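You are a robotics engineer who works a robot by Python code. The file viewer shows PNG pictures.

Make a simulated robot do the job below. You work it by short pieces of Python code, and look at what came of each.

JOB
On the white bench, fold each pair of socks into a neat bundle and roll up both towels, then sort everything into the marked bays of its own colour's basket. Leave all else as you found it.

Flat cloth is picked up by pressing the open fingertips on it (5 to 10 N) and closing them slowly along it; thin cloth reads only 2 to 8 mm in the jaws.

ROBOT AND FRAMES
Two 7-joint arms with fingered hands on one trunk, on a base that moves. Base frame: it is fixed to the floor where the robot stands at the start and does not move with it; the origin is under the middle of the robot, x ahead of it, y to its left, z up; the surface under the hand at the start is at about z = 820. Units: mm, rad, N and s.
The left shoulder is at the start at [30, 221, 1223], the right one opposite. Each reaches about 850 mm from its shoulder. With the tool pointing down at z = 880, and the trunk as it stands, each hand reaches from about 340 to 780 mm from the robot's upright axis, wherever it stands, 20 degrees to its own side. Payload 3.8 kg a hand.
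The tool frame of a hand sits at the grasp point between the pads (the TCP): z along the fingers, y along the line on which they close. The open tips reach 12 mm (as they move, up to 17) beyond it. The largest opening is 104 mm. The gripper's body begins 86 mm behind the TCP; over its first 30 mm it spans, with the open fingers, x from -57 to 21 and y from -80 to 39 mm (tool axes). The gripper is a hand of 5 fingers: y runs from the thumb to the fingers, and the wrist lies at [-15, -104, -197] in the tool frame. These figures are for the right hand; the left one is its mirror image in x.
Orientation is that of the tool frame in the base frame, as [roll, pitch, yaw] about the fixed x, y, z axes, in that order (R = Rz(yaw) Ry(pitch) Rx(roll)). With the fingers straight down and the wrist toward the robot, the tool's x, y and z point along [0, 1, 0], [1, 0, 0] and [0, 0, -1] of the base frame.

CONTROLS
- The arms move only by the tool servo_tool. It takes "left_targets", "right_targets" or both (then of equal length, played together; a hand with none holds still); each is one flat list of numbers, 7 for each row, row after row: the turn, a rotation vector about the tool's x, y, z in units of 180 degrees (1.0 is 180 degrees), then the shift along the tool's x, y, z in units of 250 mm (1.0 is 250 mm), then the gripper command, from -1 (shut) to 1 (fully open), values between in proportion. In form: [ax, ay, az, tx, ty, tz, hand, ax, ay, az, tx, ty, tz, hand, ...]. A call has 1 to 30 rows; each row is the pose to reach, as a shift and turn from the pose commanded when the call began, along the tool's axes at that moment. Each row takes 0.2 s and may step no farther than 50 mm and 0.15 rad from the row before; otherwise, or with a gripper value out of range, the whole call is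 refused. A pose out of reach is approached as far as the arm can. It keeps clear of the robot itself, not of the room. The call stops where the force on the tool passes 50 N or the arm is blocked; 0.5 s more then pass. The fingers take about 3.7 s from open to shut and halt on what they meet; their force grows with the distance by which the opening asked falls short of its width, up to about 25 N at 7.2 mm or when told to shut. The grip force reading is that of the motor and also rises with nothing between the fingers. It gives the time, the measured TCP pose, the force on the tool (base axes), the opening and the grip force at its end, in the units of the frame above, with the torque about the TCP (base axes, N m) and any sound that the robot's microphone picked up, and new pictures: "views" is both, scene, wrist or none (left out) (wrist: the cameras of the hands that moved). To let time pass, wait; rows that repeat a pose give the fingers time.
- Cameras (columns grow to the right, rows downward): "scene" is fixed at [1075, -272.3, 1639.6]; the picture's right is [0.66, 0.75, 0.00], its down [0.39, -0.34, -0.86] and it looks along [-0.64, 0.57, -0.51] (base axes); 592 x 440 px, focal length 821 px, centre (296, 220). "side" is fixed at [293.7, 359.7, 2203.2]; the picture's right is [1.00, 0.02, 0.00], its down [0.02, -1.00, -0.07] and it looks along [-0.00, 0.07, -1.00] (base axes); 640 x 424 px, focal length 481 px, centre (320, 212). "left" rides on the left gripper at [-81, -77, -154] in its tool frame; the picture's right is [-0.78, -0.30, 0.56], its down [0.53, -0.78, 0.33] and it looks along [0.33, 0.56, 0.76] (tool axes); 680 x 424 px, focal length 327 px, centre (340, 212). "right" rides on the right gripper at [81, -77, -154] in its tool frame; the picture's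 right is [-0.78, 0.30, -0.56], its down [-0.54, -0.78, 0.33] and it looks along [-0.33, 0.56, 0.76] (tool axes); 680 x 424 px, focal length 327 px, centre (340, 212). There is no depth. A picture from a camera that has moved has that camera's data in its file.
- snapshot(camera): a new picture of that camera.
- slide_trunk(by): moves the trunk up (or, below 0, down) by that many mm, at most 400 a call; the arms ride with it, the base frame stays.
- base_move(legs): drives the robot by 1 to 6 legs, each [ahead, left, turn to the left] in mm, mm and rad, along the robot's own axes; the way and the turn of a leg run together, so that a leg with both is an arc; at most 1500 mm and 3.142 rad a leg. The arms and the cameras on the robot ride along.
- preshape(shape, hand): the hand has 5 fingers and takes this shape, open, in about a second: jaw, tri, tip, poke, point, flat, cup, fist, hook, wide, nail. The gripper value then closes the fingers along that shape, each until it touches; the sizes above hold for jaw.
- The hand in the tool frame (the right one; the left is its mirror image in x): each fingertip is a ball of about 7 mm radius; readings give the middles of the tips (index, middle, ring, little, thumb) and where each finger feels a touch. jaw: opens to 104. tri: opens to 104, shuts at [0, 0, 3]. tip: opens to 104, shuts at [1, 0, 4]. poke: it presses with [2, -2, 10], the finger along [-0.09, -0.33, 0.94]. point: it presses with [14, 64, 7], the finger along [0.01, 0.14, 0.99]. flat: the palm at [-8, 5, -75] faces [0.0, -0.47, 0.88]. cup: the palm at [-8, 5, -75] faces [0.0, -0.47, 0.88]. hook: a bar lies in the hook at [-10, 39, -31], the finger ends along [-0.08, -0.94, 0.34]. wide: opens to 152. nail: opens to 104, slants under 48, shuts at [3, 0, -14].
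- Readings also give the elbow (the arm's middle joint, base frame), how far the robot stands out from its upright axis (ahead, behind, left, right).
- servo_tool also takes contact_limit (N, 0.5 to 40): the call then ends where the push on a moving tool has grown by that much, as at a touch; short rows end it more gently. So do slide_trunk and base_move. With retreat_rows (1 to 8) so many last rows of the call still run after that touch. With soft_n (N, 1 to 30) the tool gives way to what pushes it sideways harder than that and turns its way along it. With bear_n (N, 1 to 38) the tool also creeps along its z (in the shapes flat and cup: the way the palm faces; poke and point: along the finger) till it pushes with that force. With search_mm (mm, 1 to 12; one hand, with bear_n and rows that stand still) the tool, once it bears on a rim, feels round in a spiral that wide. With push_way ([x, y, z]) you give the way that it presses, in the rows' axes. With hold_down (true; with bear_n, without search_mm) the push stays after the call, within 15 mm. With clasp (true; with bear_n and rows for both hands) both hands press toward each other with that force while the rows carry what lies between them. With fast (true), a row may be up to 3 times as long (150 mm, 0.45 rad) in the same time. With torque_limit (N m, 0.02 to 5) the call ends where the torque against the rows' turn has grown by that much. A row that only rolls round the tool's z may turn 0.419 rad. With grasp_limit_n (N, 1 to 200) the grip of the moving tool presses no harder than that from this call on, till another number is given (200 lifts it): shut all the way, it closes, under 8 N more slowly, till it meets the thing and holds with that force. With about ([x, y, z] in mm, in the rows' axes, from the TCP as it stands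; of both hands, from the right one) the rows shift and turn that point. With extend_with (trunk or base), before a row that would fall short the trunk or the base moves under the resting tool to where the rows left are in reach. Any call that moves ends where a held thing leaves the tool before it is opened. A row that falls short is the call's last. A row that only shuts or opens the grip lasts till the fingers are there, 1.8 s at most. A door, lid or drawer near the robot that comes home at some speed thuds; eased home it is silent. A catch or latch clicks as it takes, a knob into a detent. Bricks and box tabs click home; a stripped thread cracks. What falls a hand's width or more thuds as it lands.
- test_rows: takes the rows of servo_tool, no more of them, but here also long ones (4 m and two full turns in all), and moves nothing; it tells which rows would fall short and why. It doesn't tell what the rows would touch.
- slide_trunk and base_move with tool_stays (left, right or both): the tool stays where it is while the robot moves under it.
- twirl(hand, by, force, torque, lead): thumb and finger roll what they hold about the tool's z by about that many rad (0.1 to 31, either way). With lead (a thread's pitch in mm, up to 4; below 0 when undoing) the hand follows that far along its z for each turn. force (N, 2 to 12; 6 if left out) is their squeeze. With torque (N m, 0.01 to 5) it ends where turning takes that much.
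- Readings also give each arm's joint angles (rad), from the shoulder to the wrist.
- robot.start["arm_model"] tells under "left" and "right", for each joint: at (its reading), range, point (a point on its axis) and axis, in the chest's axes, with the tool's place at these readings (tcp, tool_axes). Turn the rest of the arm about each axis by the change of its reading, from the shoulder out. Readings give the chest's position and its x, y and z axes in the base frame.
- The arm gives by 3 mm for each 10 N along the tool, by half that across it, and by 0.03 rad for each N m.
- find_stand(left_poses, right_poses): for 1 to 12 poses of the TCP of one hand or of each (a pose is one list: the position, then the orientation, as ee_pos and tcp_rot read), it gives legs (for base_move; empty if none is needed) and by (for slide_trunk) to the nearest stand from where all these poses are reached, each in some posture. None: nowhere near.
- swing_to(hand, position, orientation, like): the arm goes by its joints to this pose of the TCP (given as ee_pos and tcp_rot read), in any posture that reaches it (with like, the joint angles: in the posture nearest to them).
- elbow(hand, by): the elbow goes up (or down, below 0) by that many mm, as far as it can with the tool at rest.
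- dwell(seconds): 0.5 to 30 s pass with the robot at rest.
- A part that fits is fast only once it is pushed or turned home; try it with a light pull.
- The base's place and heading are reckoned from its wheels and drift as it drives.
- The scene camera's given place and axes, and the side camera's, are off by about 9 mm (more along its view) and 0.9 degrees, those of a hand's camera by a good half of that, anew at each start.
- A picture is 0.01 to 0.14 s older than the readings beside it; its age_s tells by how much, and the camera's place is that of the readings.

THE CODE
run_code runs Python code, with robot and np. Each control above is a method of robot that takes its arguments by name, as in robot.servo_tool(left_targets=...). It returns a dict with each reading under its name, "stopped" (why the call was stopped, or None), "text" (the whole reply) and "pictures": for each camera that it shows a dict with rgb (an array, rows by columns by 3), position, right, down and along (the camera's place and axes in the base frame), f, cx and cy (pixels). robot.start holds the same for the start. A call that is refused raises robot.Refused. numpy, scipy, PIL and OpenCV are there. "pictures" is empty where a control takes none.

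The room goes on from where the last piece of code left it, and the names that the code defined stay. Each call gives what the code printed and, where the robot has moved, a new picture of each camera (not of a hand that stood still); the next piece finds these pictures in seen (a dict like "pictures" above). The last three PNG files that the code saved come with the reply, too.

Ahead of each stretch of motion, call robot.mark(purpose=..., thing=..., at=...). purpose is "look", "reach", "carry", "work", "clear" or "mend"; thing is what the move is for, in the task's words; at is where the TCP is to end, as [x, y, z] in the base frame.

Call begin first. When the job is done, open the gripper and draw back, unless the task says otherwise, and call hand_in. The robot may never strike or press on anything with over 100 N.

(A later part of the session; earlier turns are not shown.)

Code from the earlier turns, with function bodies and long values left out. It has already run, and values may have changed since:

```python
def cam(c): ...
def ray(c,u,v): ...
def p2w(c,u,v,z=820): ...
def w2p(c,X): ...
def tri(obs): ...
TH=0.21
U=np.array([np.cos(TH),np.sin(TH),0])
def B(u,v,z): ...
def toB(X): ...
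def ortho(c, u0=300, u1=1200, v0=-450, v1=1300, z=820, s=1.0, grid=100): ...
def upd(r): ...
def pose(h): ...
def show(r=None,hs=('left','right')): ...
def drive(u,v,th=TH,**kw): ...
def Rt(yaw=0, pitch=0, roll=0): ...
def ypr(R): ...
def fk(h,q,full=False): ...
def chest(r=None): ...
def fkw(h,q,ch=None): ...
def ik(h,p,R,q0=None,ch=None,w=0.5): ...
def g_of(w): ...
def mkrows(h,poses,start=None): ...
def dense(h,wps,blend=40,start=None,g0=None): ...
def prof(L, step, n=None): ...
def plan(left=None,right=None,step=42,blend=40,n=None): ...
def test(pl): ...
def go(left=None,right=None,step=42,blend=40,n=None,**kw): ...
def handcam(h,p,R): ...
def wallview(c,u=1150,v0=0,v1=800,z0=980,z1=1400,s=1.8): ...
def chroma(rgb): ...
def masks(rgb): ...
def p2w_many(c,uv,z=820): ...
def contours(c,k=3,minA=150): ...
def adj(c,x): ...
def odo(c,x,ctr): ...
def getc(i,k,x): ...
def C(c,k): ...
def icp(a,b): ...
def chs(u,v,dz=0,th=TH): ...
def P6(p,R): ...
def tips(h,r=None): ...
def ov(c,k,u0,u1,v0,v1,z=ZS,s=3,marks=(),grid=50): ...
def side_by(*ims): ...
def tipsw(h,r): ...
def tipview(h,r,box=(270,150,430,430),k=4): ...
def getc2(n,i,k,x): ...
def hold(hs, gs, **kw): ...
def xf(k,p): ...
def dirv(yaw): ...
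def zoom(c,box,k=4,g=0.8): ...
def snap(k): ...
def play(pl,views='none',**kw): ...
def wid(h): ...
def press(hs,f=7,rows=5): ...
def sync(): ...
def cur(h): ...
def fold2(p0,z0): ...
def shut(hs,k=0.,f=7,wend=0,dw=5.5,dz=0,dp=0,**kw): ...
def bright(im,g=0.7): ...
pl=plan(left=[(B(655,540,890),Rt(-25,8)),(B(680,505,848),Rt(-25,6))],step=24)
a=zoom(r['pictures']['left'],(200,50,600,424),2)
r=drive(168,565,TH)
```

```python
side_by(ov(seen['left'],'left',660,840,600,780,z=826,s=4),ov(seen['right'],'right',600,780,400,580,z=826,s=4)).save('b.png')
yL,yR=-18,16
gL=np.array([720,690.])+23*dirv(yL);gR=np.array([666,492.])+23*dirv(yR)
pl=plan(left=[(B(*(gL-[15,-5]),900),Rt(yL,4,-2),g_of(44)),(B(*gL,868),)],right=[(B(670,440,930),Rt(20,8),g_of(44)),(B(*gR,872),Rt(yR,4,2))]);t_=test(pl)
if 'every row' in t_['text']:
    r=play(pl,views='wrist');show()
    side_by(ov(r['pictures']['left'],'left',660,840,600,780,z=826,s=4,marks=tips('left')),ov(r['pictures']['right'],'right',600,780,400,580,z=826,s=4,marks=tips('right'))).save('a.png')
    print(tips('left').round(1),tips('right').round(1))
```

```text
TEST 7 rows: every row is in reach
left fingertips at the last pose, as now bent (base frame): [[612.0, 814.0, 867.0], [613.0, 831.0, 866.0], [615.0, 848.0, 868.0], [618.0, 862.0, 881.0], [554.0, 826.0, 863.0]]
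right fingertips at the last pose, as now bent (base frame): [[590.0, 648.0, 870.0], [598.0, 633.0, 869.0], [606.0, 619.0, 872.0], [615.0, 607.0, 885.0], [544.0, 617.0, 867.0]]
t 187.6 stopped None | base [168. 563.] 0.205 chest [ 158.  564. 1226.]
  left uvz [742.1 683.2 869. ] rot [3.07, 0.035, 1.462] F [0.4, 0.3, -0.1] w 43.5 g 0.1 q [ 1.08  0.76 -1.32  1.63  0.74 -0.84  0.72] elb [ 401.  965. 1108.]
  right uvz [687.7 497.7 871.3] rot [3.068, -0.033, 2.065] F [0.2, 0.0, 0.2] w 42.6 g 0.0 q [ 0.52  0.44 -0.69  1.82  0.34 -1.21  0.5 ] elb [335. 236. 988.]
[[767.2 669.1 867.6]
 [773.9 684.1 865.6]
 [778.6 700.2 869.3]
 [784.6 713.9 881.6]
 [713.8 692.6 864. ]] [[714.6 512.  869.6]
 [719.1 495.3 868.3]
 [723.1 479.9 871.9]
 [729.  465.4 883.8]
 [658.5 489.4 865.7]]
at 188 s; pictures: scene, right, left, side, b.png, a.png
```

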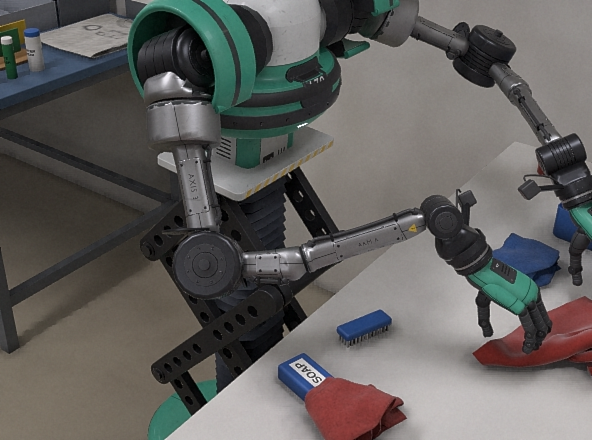

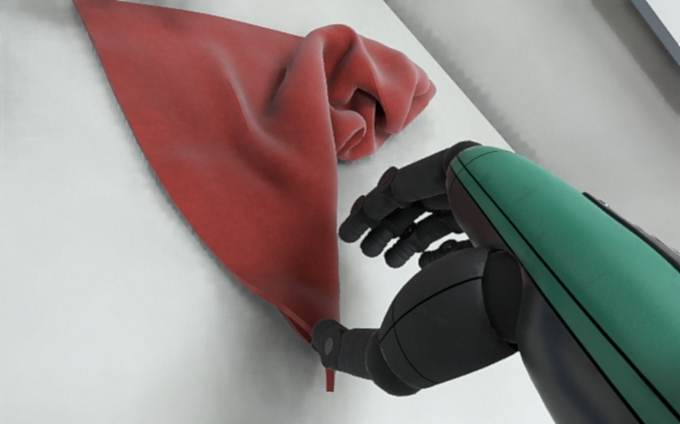

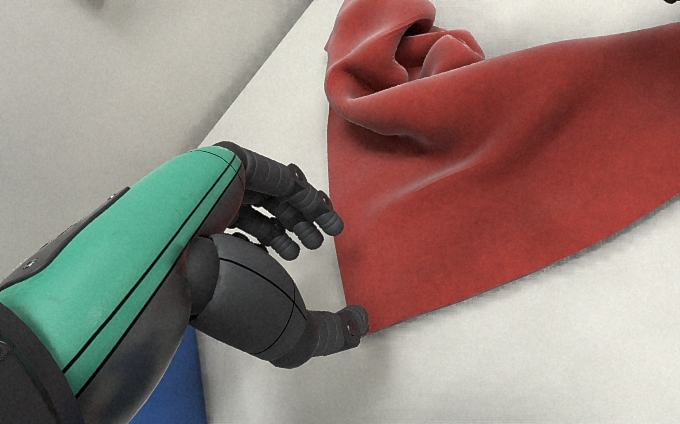

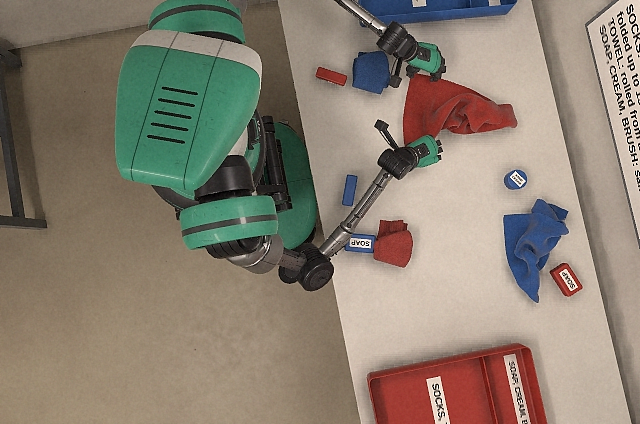

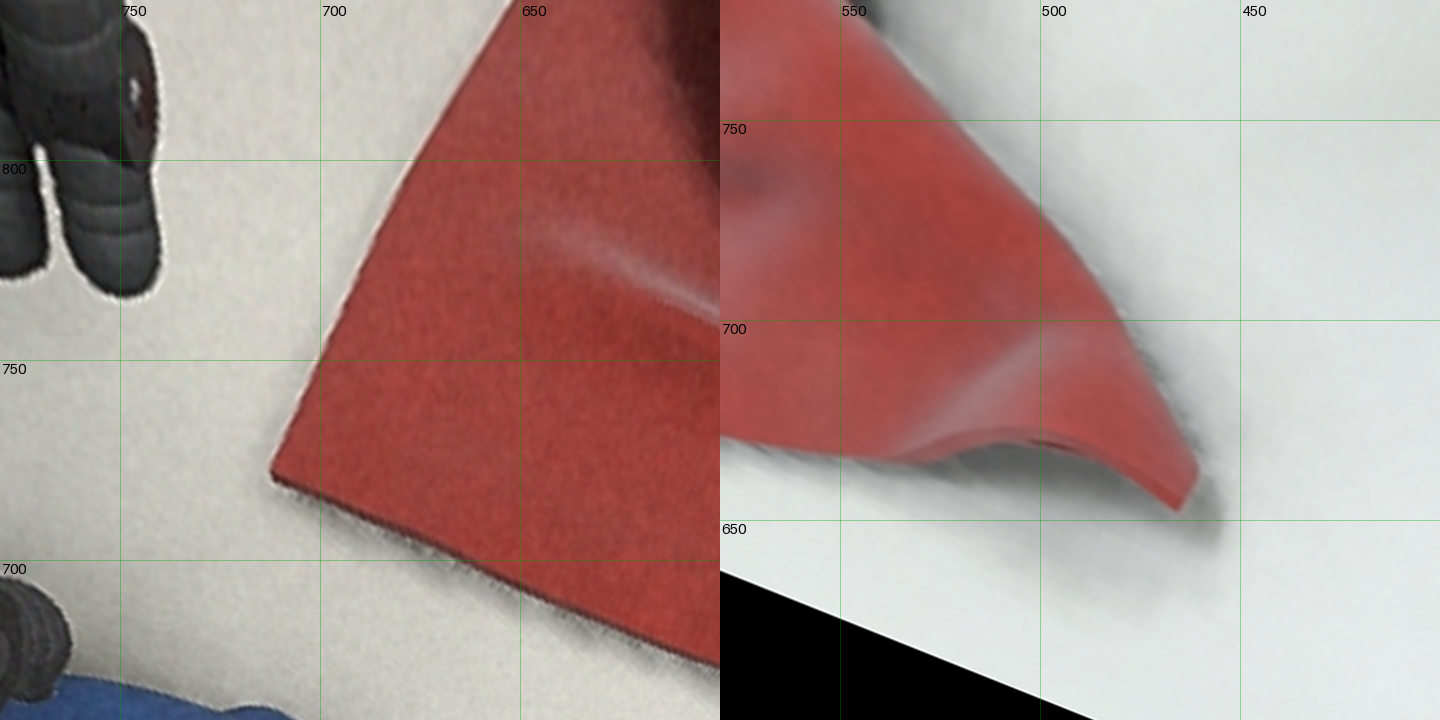

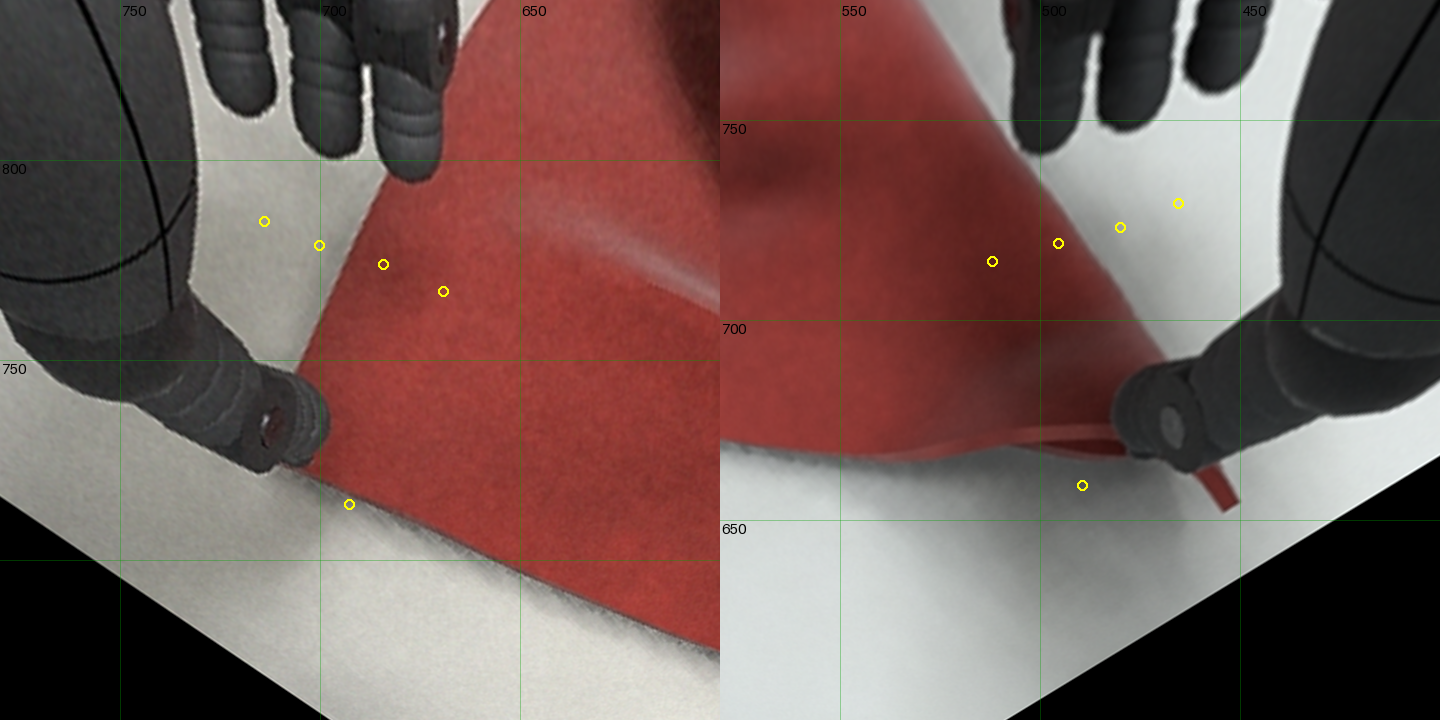

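```python
gL=np.array([741,679.]);gR=np.array([674,478.])
r=go(left=[(B(*gL,852),Rt(yL,3.5,-1),g_of(44)),(B(*gL,838),)],right=[(B(*gR,862),Rt(18,2,0),g_of(42)),(B(*gR,836),)],step=18,blend=6)
r=press(['left','right'],f=8,rows=4);show();print(tips('left').round(1),tips('right').round(1),r.get('left_touch'),r.get('right_touch'))
r=shut(['left','right'],k={'left':0.5,'right':0},f=8,dp=2,views='wrist');show()
side_by(zoom(r['pictures']['left'],(250,150,500,400),3),zoom(r['pictures']['right'],(200,150,450,400),3)).save('a.png')
```

```text
t 190.1 stopped None | base [168. 563.] 0.205 chest [ 157.  564. 1226.]
  left uvz [741.  678.6 835.6] rot [3.082, 0.017, 1.463] F [-0.2, 0.5, 7.5] w 44.4 g 0.1 q [ 1.06  0.72 -1.36  1.56  0.69 -0.8   0.75] elb [ 405.  954. 1098.]
  right uvz [674.4 478.1 831.2] rot [3.098, -0.009, 2.088] F [0.3, -0.4, 7.4] w 41.6 g 0.0 q [ 0.46  0.48 -0.7   1.79  0.34 -1.13  0.46] elb [318. 224. 984.]
[[766.2 664.5 833.8]
 [772.8 679.6 832. ]
 [777.5 695.6 836.1]
 [783.5 709.1 848.5]
 [713.5 688.2 831. ]] [[698.9 492.3 828.2]
 [705.3 475.3 828.7]
 [710.3 461.2 831.6]
 [716.1 447.1 844.5]
 [647.9 469.7 826.5]] None None
t 192.5 stopped None | base [168. 563.] 0.205 chest [ 156.  565. 1226.]
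  left uvz [750.4 676.  834.2] rot [3.039, 0.017, 1.466] F [-0.5, 1.1, 8.2] w 9.2 g 24.7 q [ 1.04  0.7  -1.35  1.53  0.63 -0.76  0.78] elb [ 405.  950. 1093.]
  right uvz [674.4 479.2 830.1] rot [3.063, -0.009, 2.092] F [-0.1, 0.8, 8.4] w 13.1 g 25.3 q [ 0.43  0.49 -0.7   1.8   0.31 -1.09  0.47] elb [312. 222. 983.]
at 192 s; pictures: scene, right, left, side, a.png
```

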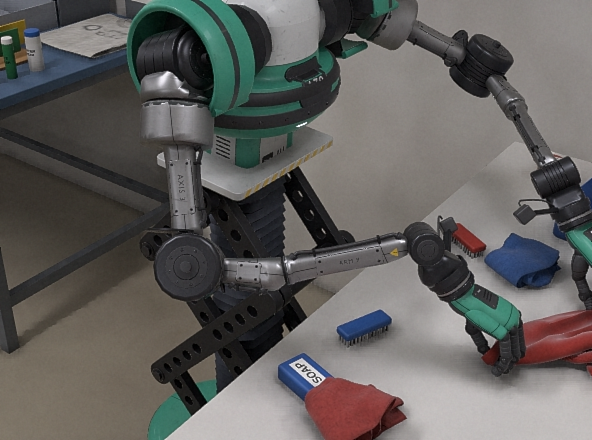

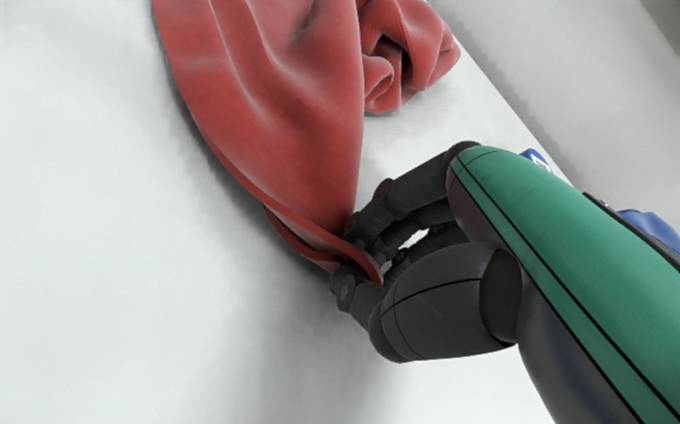

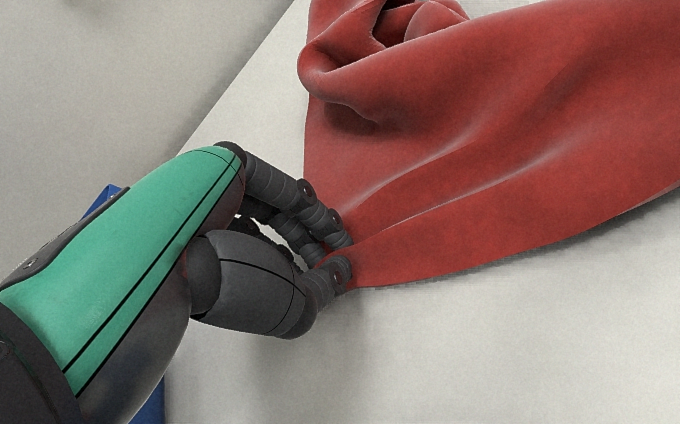

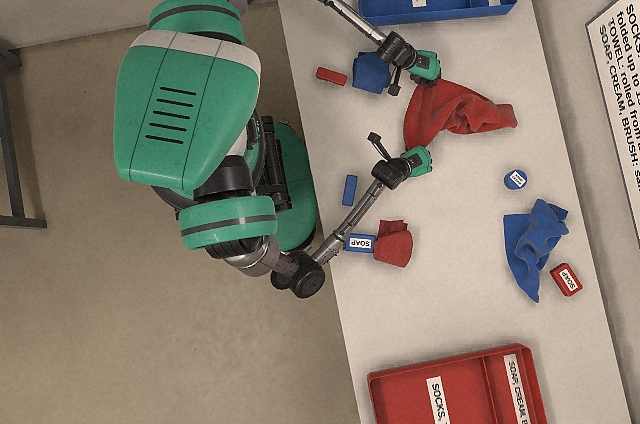

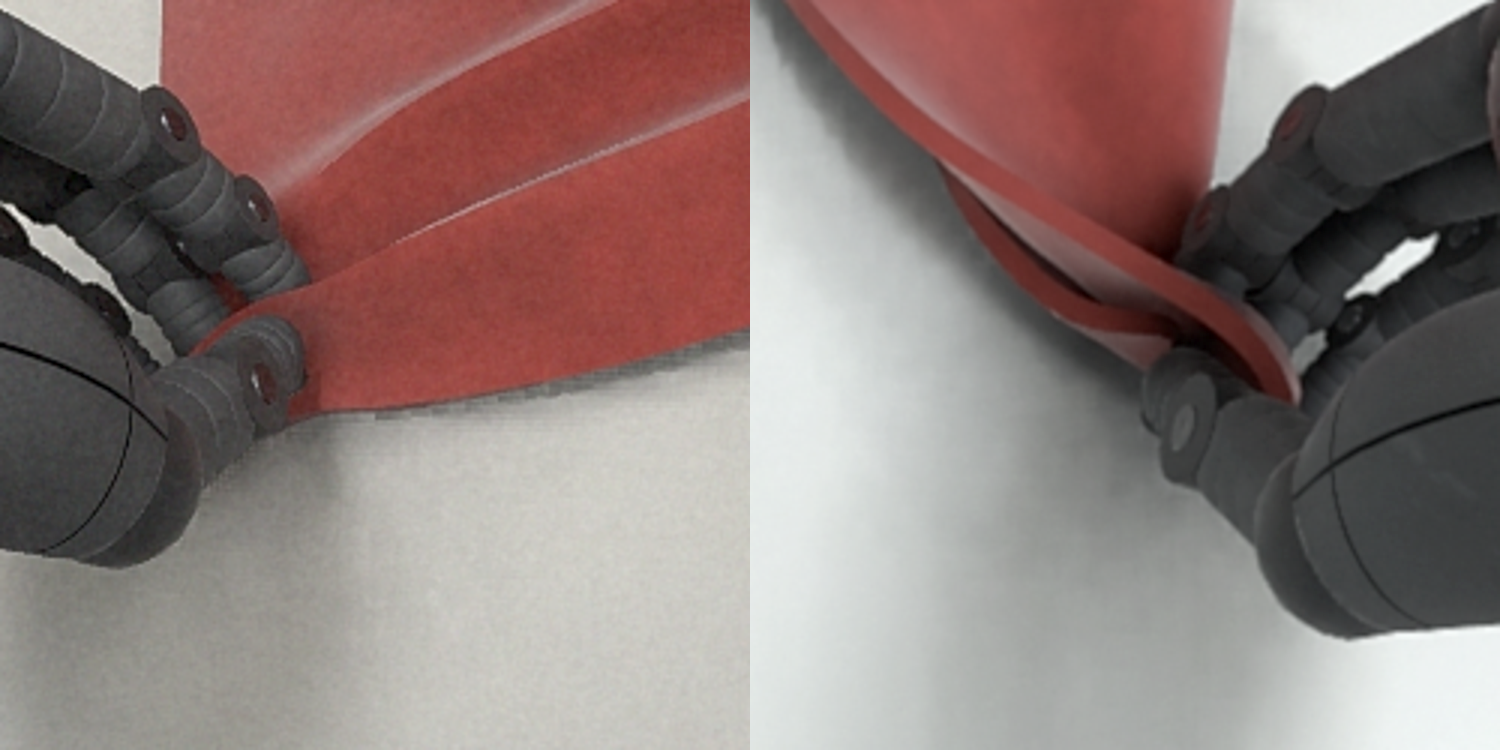

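```python
VC=545
def two(u,z,pit,yaw=10,half=113,vc=None,g=None,roll=0,oL=(-5,-16),oR=(0,0)):
    vc=VC if vc is None else vc
    return (B(u+oL[0],vc+half+oL[1],z),Rt(-yaw,pit,-roll),g),(B(u+oR[0],vc-half+oR[1],z),Rt(yaw,pit,roll),g)
def pair(*ws): return dict(left=[w[0] for w in ws],right=[w[1] for w in ws])
w0=((B(748,672,880),Rt(-17,6)),(B(682,474,878),Rt(17,5)))
up=pair(w0,two(770,1020,15,yaw=13,vc=560),two(820,1200,30),two(850,1340,42))
pl=plan(**up,step=40);t_=test(pl)
test(plan(**pair(w0,two(820,1200,30),two(850,1340,42),two(970,1330,55),two(970,1270,52),two(800,1080,35),two(600,850,10)),step=45))
```

```text
TEST 15 rows: every row is in reach
left fingertips at the last pose, as now bent (base frame): [[705.0, 797.0, 1340.0], [702.0, 816.0, 1339.0], [698.0, 833.0, 1339.0], [689.0, 846.0, 1349.0], [690.0, 801.0, 1334.0]]
right fingertips at the last pose, as now bent (base frame): [[751.0, 612.0, 1343.0], [755.0, 596.0, 1341.0], [758.0, 580.0, 1341.0], [758.0, 562.0, 1352.0], [738.0, 603.0, 1335.0]]
TEST 30 rows: every row is in reach
left fingertips at the last pose, as now bent (base frame): [[462.0, 743.0, 843.0], [459.0, 762.0, 843.0], [455.0, 779.0, 845.0], [453.0, 793.0, 858.0], [446.0, 748.0, 845.0]]
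right fingertips at the last pose, as now bent (base frame): [[509.0, 557.0, 845.0], [513.0, 541.0, 844.0], [517.0, 525.0, 846.0], [522.0, 510.0, 859.0], [494.0, 548.0, 846.0]]
at 192 s; pictures: scene, side
```

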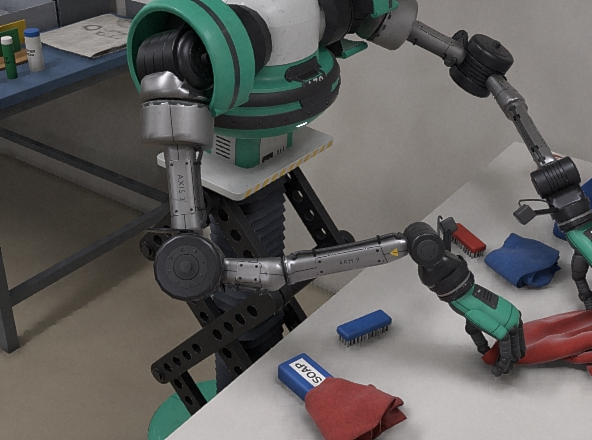

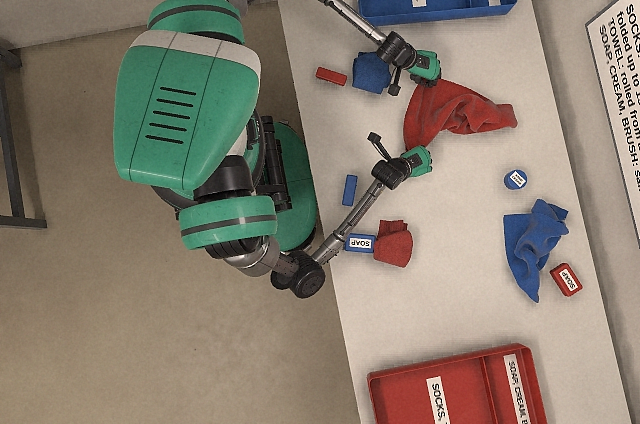

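```python
robot.mark(purpose='work',thing='red towel, shake out',at=B(700,640,1350).tolist())
up=pair(w0,two(740,1020,15,yaw=13,vc=555),two(730,1200,30,vc=535),two(700,1350,42,vc=525))
pl=plan(**up,step=42);t_=test(pl)
if 'every row' in t_['text']:
    r=play(pl,views='both');show()
    zoom(r['pictures']['scene'],(380,0,592,440),2).save('a.png')
```

```text
TEST 14 rows: every row is in reach
left fingertips at the last pose, as now bent (base frame): [[563.0, 745.0, 1350.0], [560.0, 764.0, 1349.0], [555.0, 781.0, 1349.0], [547.0, 795.0, 1359.0], [548.0, 750.0, 1344.0]]
right fingertips at the last pose, as now bent (base frame): [[609.0, 560.0, 1353.0], [613.0, 544.0, 1351.0], [616.0, 529.0, 1351.0], [616.0, 511.0, 1362.0], [596.0, 551.0, 1345.0]]
t 196.2 stopped None | base [168. 563.] 0.205 chest [ 158.  564. 1227.]
  left uvz [ 694.8  621.5 1344.4] rot [2.407, 0.0, 1.611] F [0.0, 0.0, -0.5] w 6.9 g 24.6 q [ 1.66  0.67 -0.96  2.07  0.63 -1.47  1.  ] elb [ 444.  946. 1246.]
  right uvz [ 700.   413.  1345.3] rot [2.412, 0.007, 1.957] F [0.2, -0.3, -1.0] w 7.6 g 25.4 q [ 1.18  0.49 -0.32  2.1   0.52 -1.59  0.47] elb [ 443.  213. 1134.]
at 197 s; pictures: scene, right, left, side, a.png
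```

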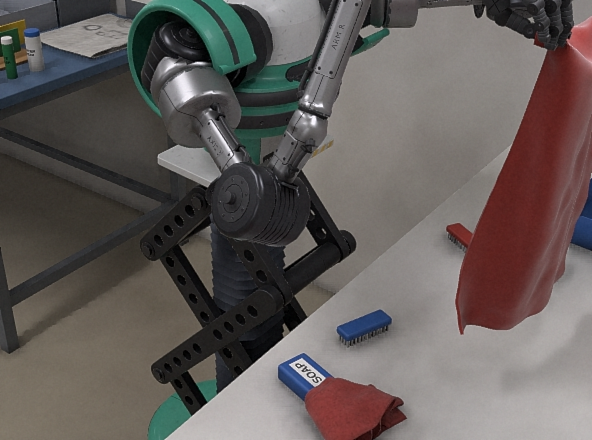

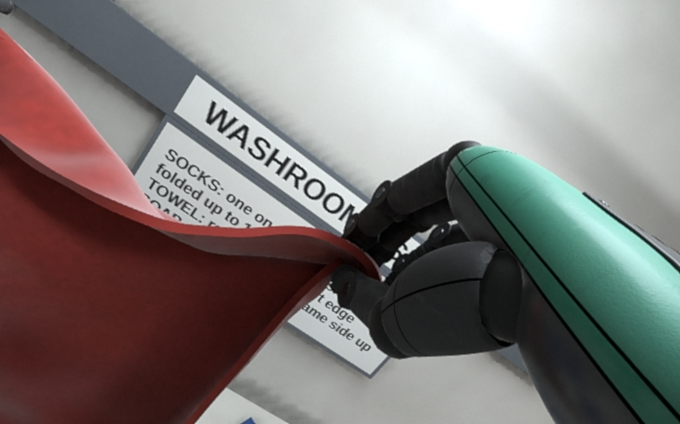

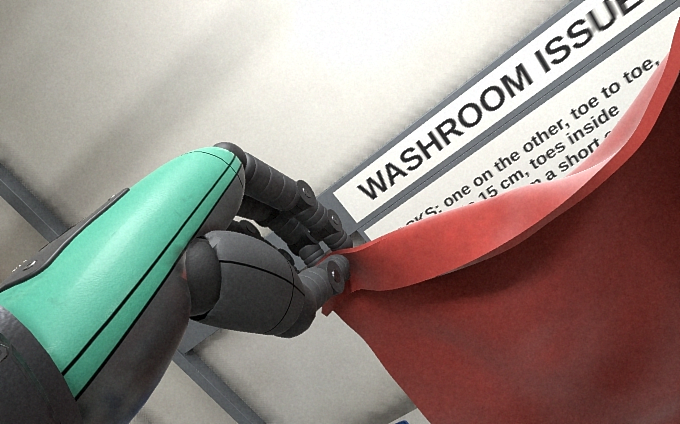

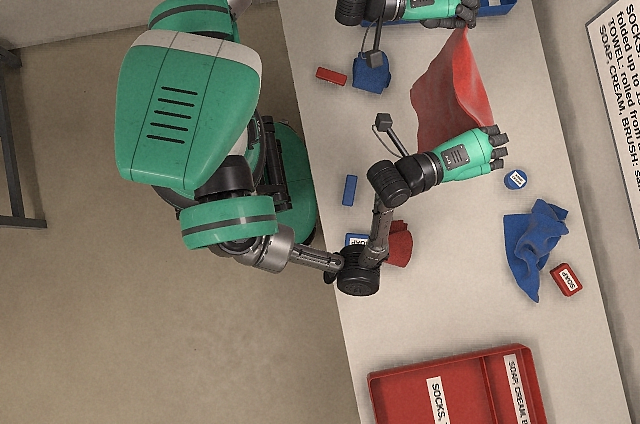

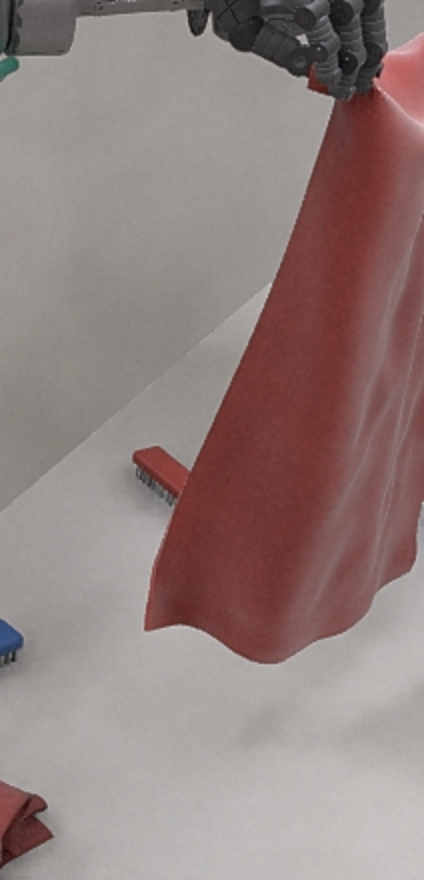

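```python
sc=C(seen['scene'],'scene');sd=C(seen['side'],'side')
def onU(c,uv,u):
    p,d=ray(c,*uv);return toB(p+d*((u-p@U)/(d@U)))
for uv in[(460,335),(505,331),(545,305),(563,280)]: print(uv,onU(sc,uv,670).round(),onU(sc,uv,700).round(),onU(sc,uv,730).round())
zoom(seen['side'],(380,0,540,200),5).save('a.png')
for uv in [(411,97),(418,152),(415,85)]: print(toB(p2w(sd,*uv,900)).round())
```

```text
(460, 335) [670. 340. 966.] [ 700.  263. 1030.] [ 730.  186. 1093.]
(505, 331) [670. 521. 858.] [700. 427. 932.] [ 730.  333. 1006.]
(545, 305) [670. 713. 795.] [700. 600. 875.] [730. 488. 954.]
(563, 280) [670. 796. 801.] [700. 675. 880.] [730. 555. 960.]
[694. 639. 900.]
[682. 485. 900.]
[712. 670. 900.]
at 197 s; pictures: a.png
```

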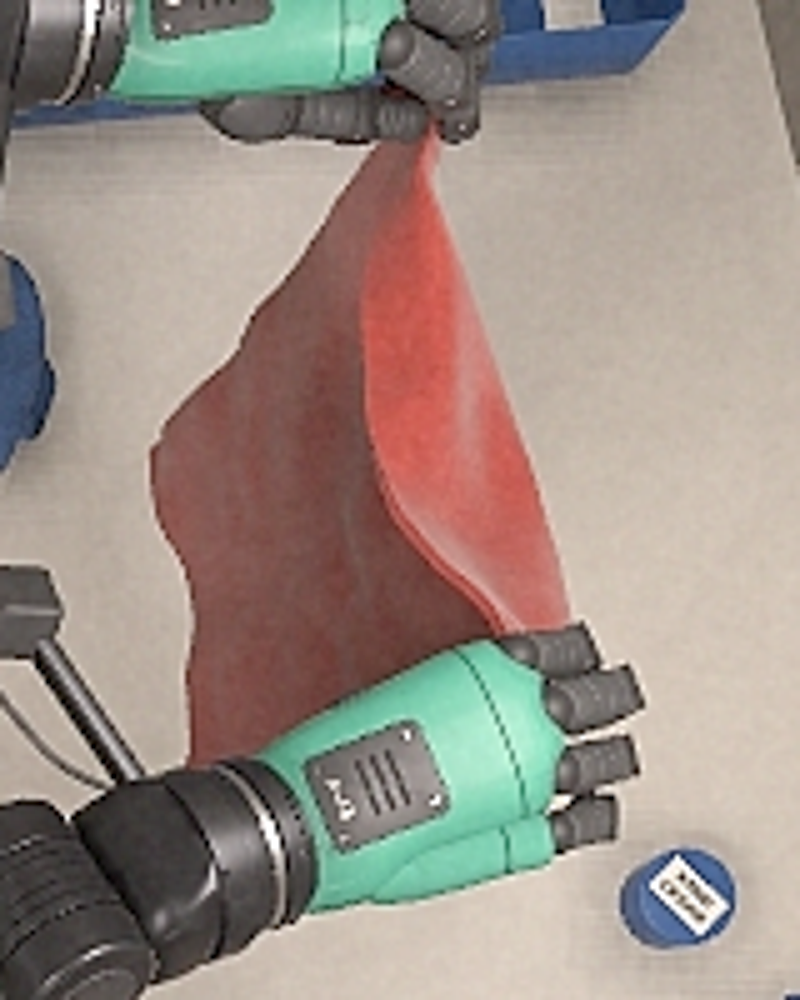

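```python
H=118
path=pair(two(850,1345,48,half=116,vc=535),two(1005,1310,56,half=H,vc=542),two(1005,1278,55,half=H,vc=542),two(950,1240,50,half=H,vc=541),two(800,1085,34,half=H,vc=532),two(660,930,16,half=H,vc=522),two(600,872,8,half=H,vc=518))
pl=plan(**path,step=36,blend=15);t_=test(pl)
if 'every row' in t_['text']:
    robot.mark(purpose='work',thing='red towel, lay flat',at=B(600,620,872).tolist())
    r=play(pl,views='both');show()
    bright(ov(snap('side'),'side',480,1140,300,800,z=826,s=1.6)).save('a.png')
```

```text
TEST 27 rows: every row is in reach
left fingertips at the last pose, as now bent (base frame): [[467.0, 724.0, 869.0], [463.0, 742.0, 869.0], [456.0, 758.0, 872.0], [457.0, 772.0, 885.0], [452.0, 728.0, 873.0]]
right fingertips at the last pose, as now bent (base frame): [[516.0, 530.0, 870.0], [519.0, 513.0, 868.0], [521.0, 495.0, 871.0], [527.0, 482.0, 885.0], [503.0, 520.0, 872.0]]
t 206.7 stopped None | base [168. 563.] 0.205 chest [ 159.  564. 1226.]
  left uvz [594.5 620.2 871.6] rot [3.0, 0.0, 1.606] F [0.5, -0.8, -0.2] w 1.8 g 24.5 q [ 0.83  0.78 -1.32  2.17  0.18 -1.29  1.24] elb [ 362.  970. 1064.]
  right uvz [601.5 401.8 871.3] rot [2.997, 0.0, 1.956] F [0.3, 0.9, -0.3] w 4.8 g 25.1 q [ 0.05  0.7  -0.42  2.23  0.23 -1.15  0.58] elb [219. 165. 991.]
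at 207 s; pictures: scene, right, left, side, a.png
```

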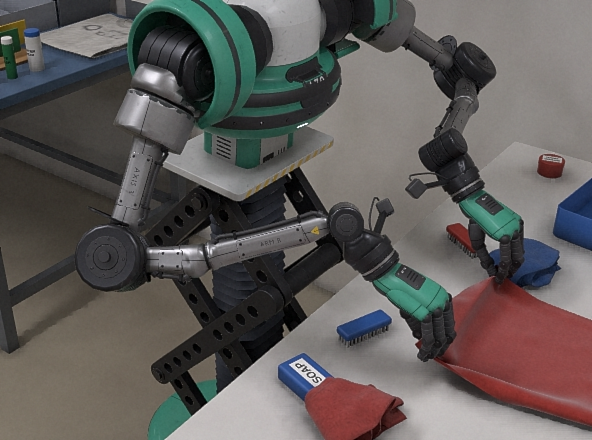

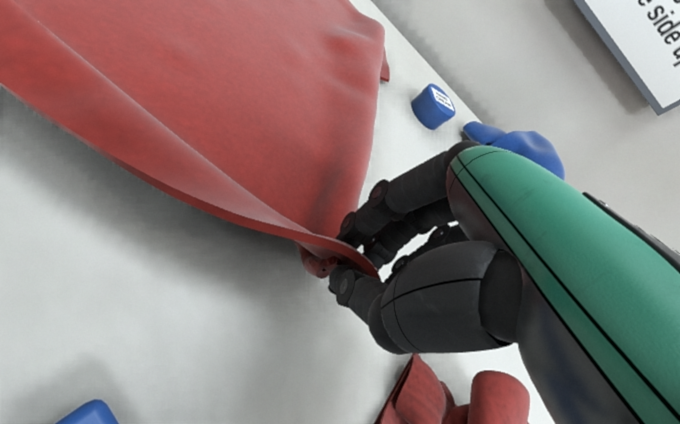

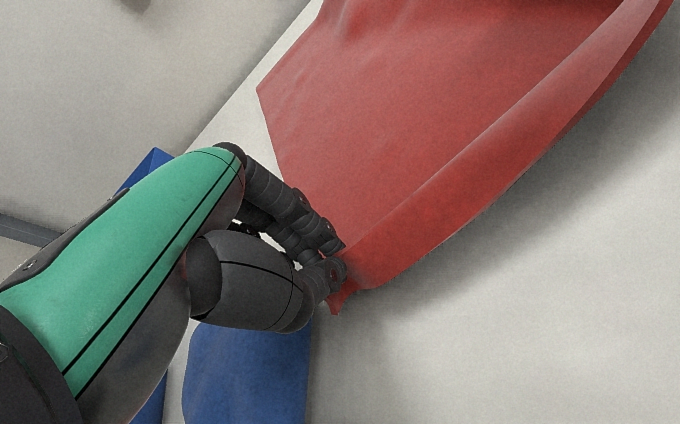

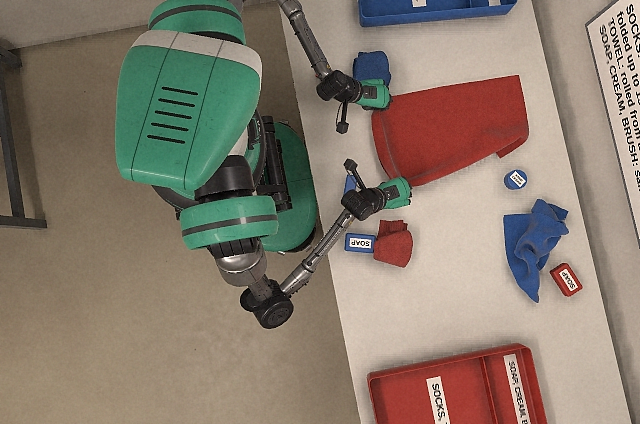

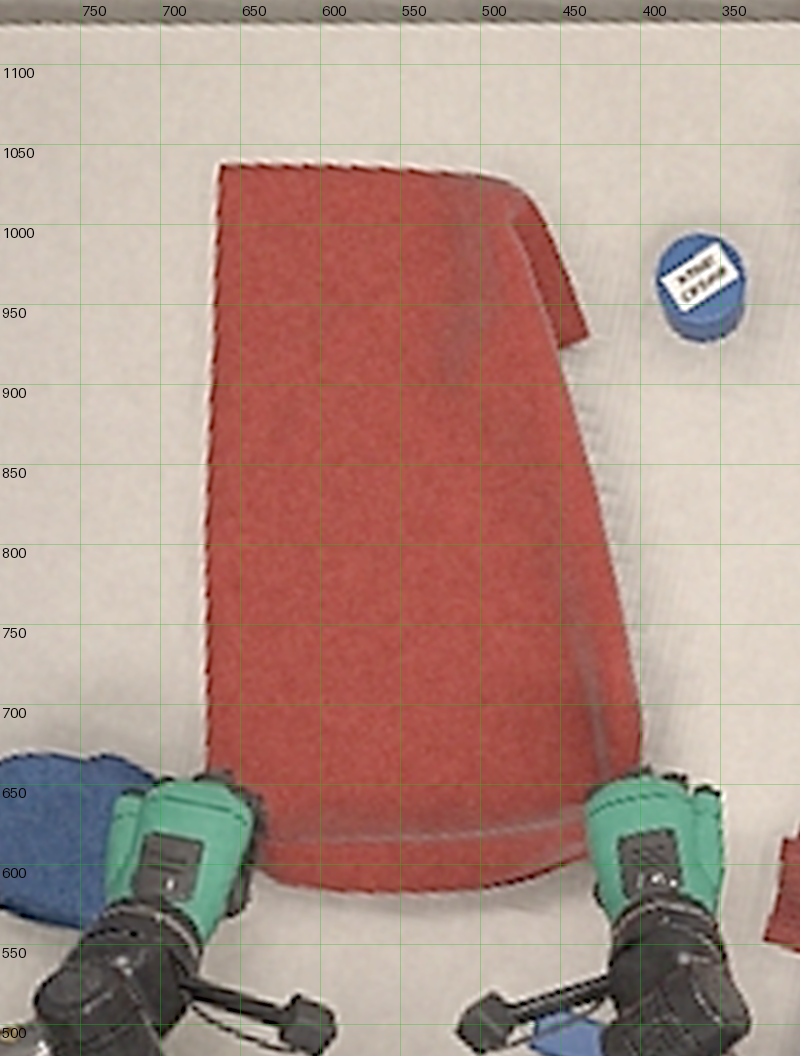

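```python
side_by(zoom(seen['right'],(240,190,420,330),6,0.6),zoom(seen['left'],(290,210,410,330),6,0.6)).save('a.png')
zoom(seen['scene'],(390,250,592,440),6,0.6).save('b.png')
```

```text
at 207 s; pictures: a.png, b.png
```

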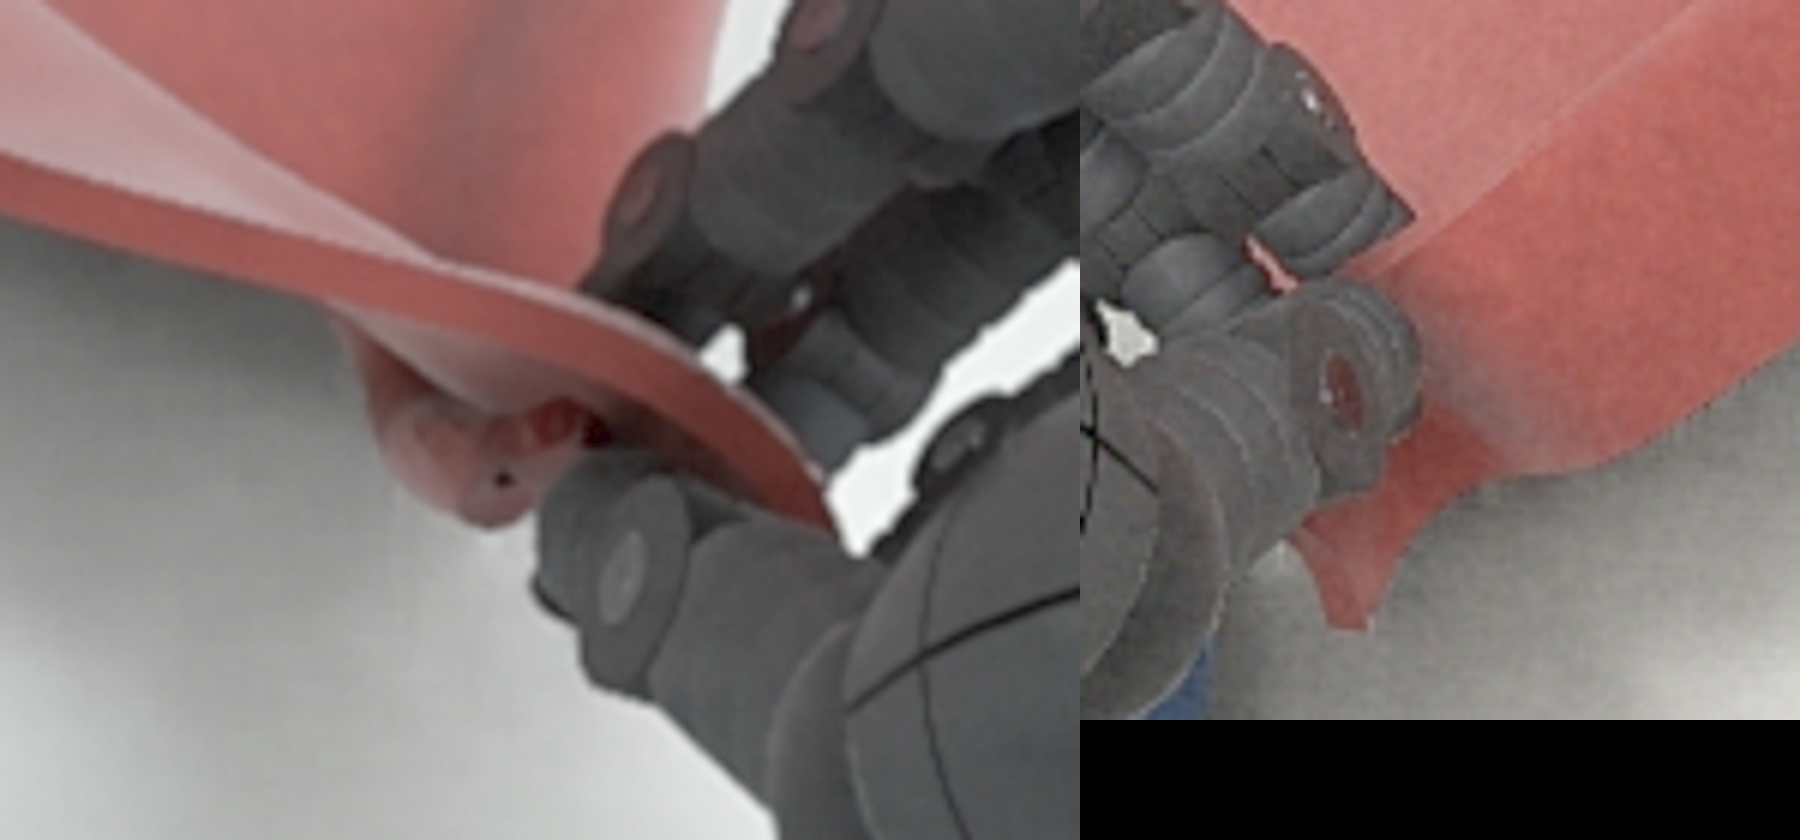

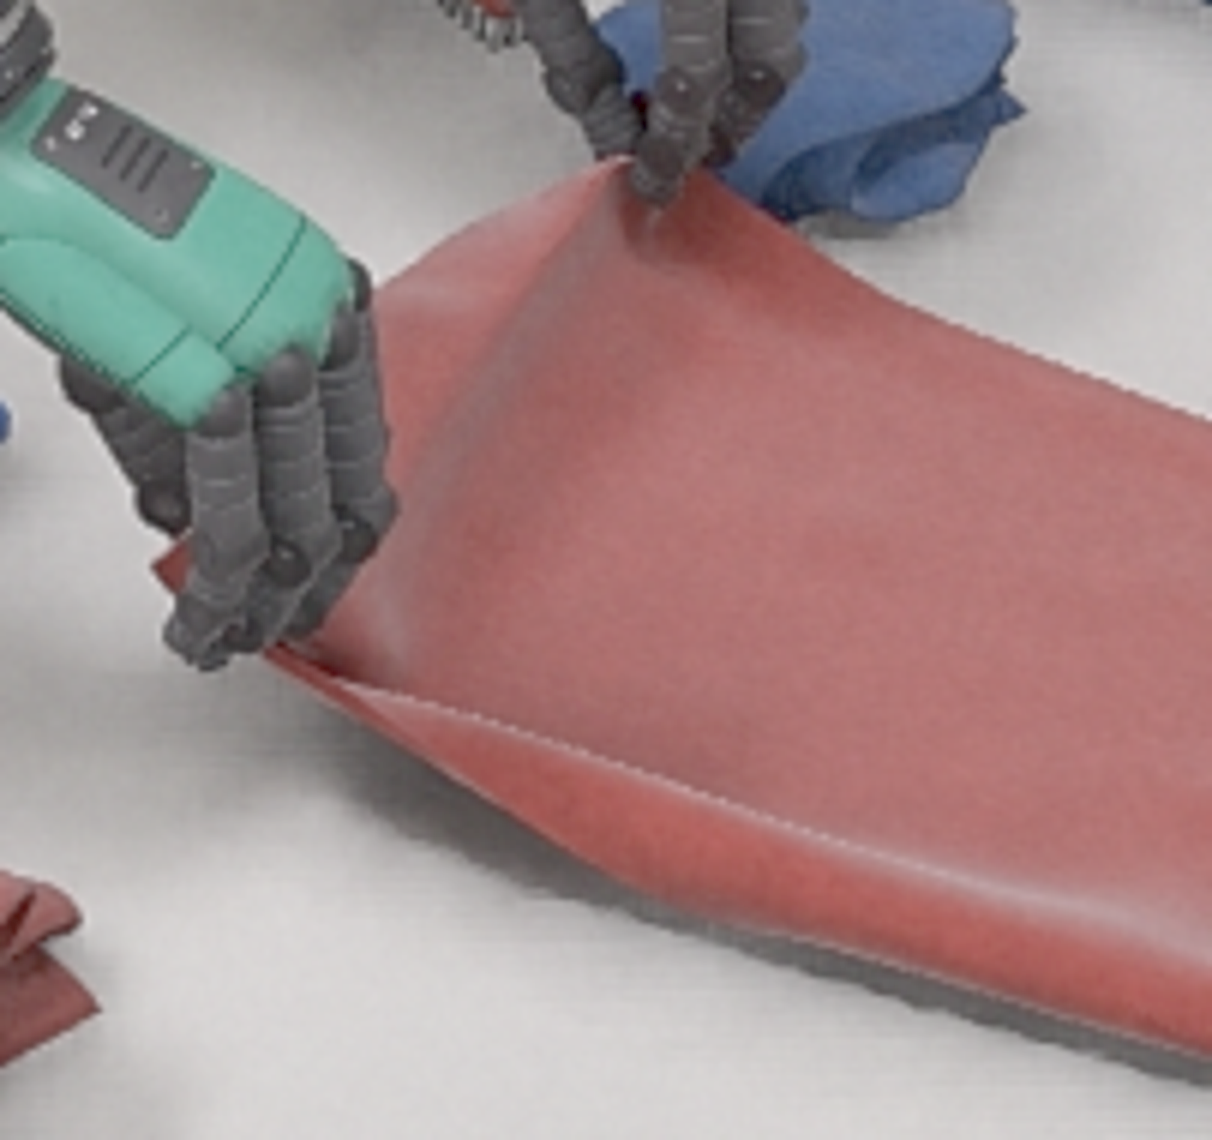

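```python
robot.mark(purpose='mend',thing='red towel, folded side',at=B(900,640,1330).tolist())
H=115
path=pair(two(660,950,16,half=H,vc=522),two(800,1130,30,half=H,vc=532,yaw=14),two(900,1330,45,half=H,vc=540,yaw=16))
pl=plan(**path,step=42,blend=25);t_=test(pl)
if 'every row' in t_['text']:
    r=play(pl,views='both');show()
    zoom(snap('side'),(400,0,640,230),4).save('a.png')
```

```text
TEST 15 rows: every row is in reach
left fingertips at the last pose, as now bent (base frame): [[755.0, 809.0, 1334.0], [753.0, 824.0, 1333.0], [748.0, 839.0, 1331.0], [741.0, 854.0, 1341.0], [743.0, 813.0, 1330.0]]
right fingertips at the last pose, as now bent (base frame): [[801.0, 617.0, 1337.0], [808.0, 599.0, 1334.0], [809.0, 580.0, 1332.0], [809.0, 564.0, 1343.0], [790.0, 604.0, 1328.0]]
t 210.5 stopped None | base [168. 563.] 0.205 chest [ 159.  564. 1226.]
  left uvz [ 896.4  638.8 1329.6] rot [2.358, 0.001, 1.5] F [0.1, 0.1, -0.7] w 1.6 g 25.3 q [ 1.6   0.46 -0.96  1.3   0.66 -0.84  0.57] elb [ 474.  890. 1228.]
  right uvz [ 901.   424.7 1329.4] rot [2.358, -0.005, 2.061] F [0.2, 0.0, -0.8] w 5.1 g 25.0 q [ 1.35  0.28 -0.4   1.28  0.55 -0.98  0.12] elb [ 476.  272. 1168.]
at 212 s; pictures: scene, right, left, side, a.png
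```

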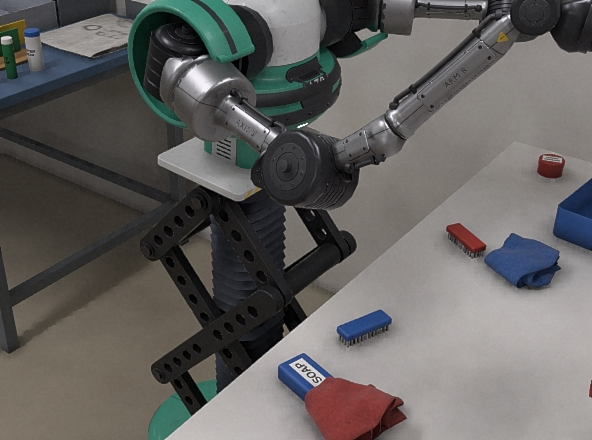

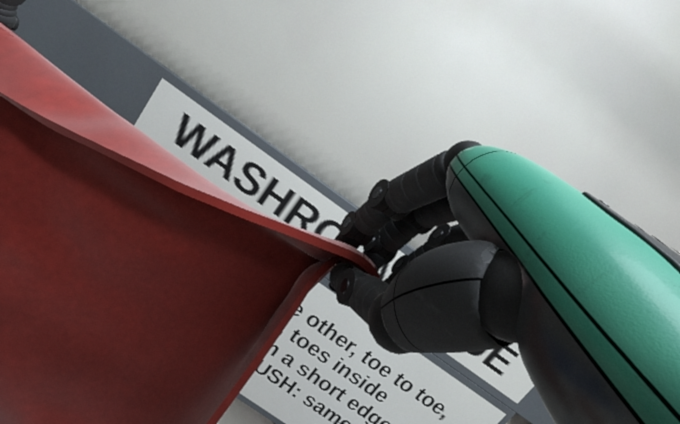

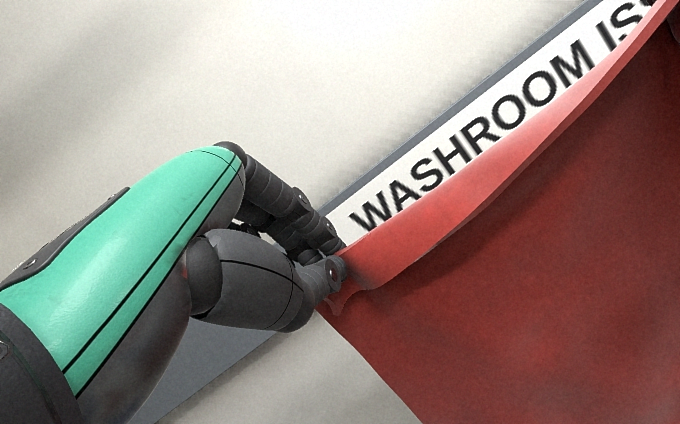

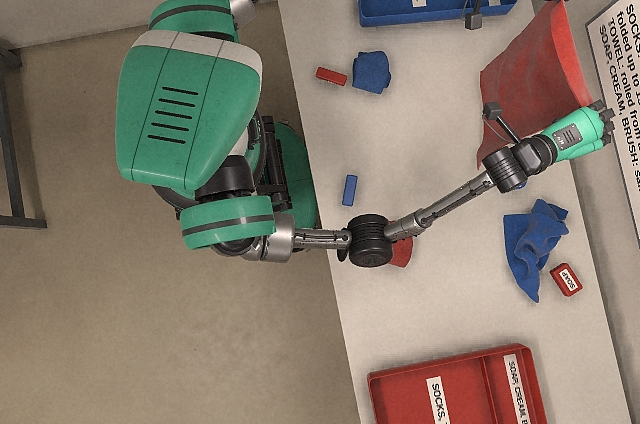

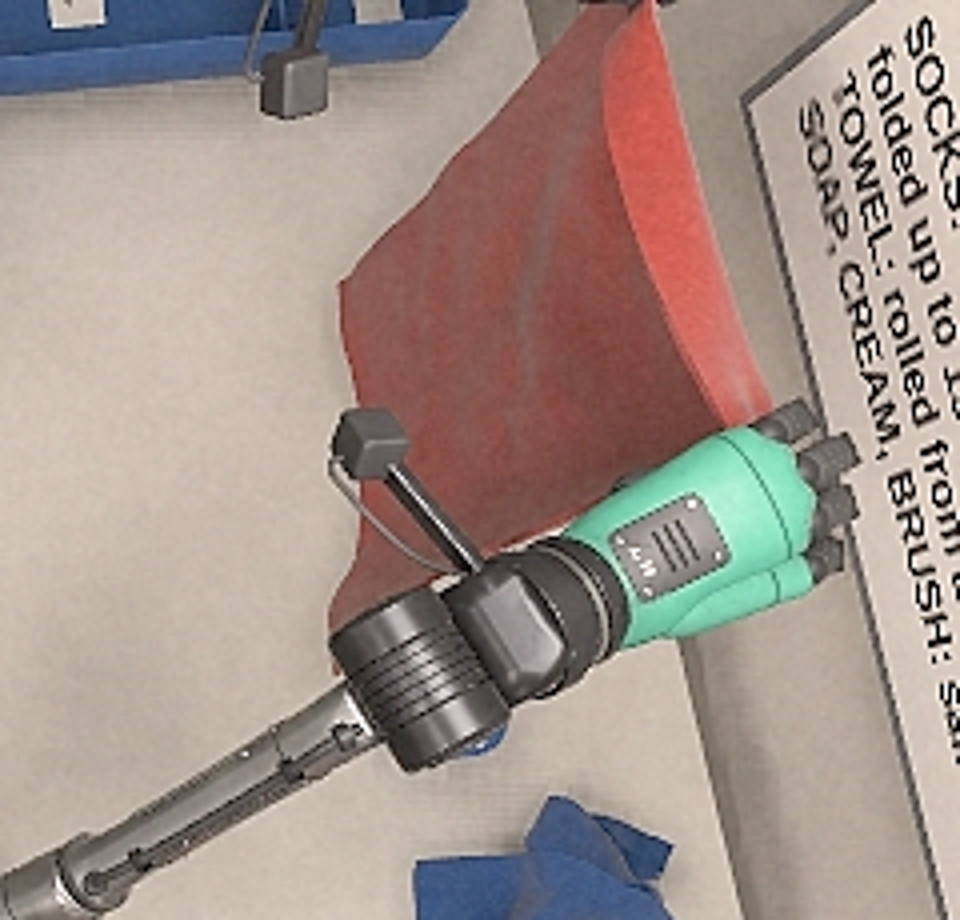

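```python
sc=C(seen['scene'],'scene');sd=C(seen['side'],'side')
X,e=tri([(sc,590,397),(sd,484,168)]);print(toB(X).round(),e)
for uv in[(485,71),(486,88),(490,110),(489,140),(483,152),(484,168)]: print(uv,toB(p2w(sd,*uv,895)).round())
side_by(zoom(seen['scene'],(552,340,592,440),8),zoom(seen['right'],(180,190,420,424),3,0.5)).save('a.png')
```

```text
[840. 402. 908.] [[6.0, -0.9], [-2.3, 1.8]]
(485, 71) [914. 673. 895.]
(486, 88) [906. 625. 895.]
(490, 110) [903. 562. 895.]
(489, 140) [883. 481. 895.]
(483, 152) [859. 451. 895.]
(484, 168) [852. 407. 895.]
at 212 s; pictures: a.png
```

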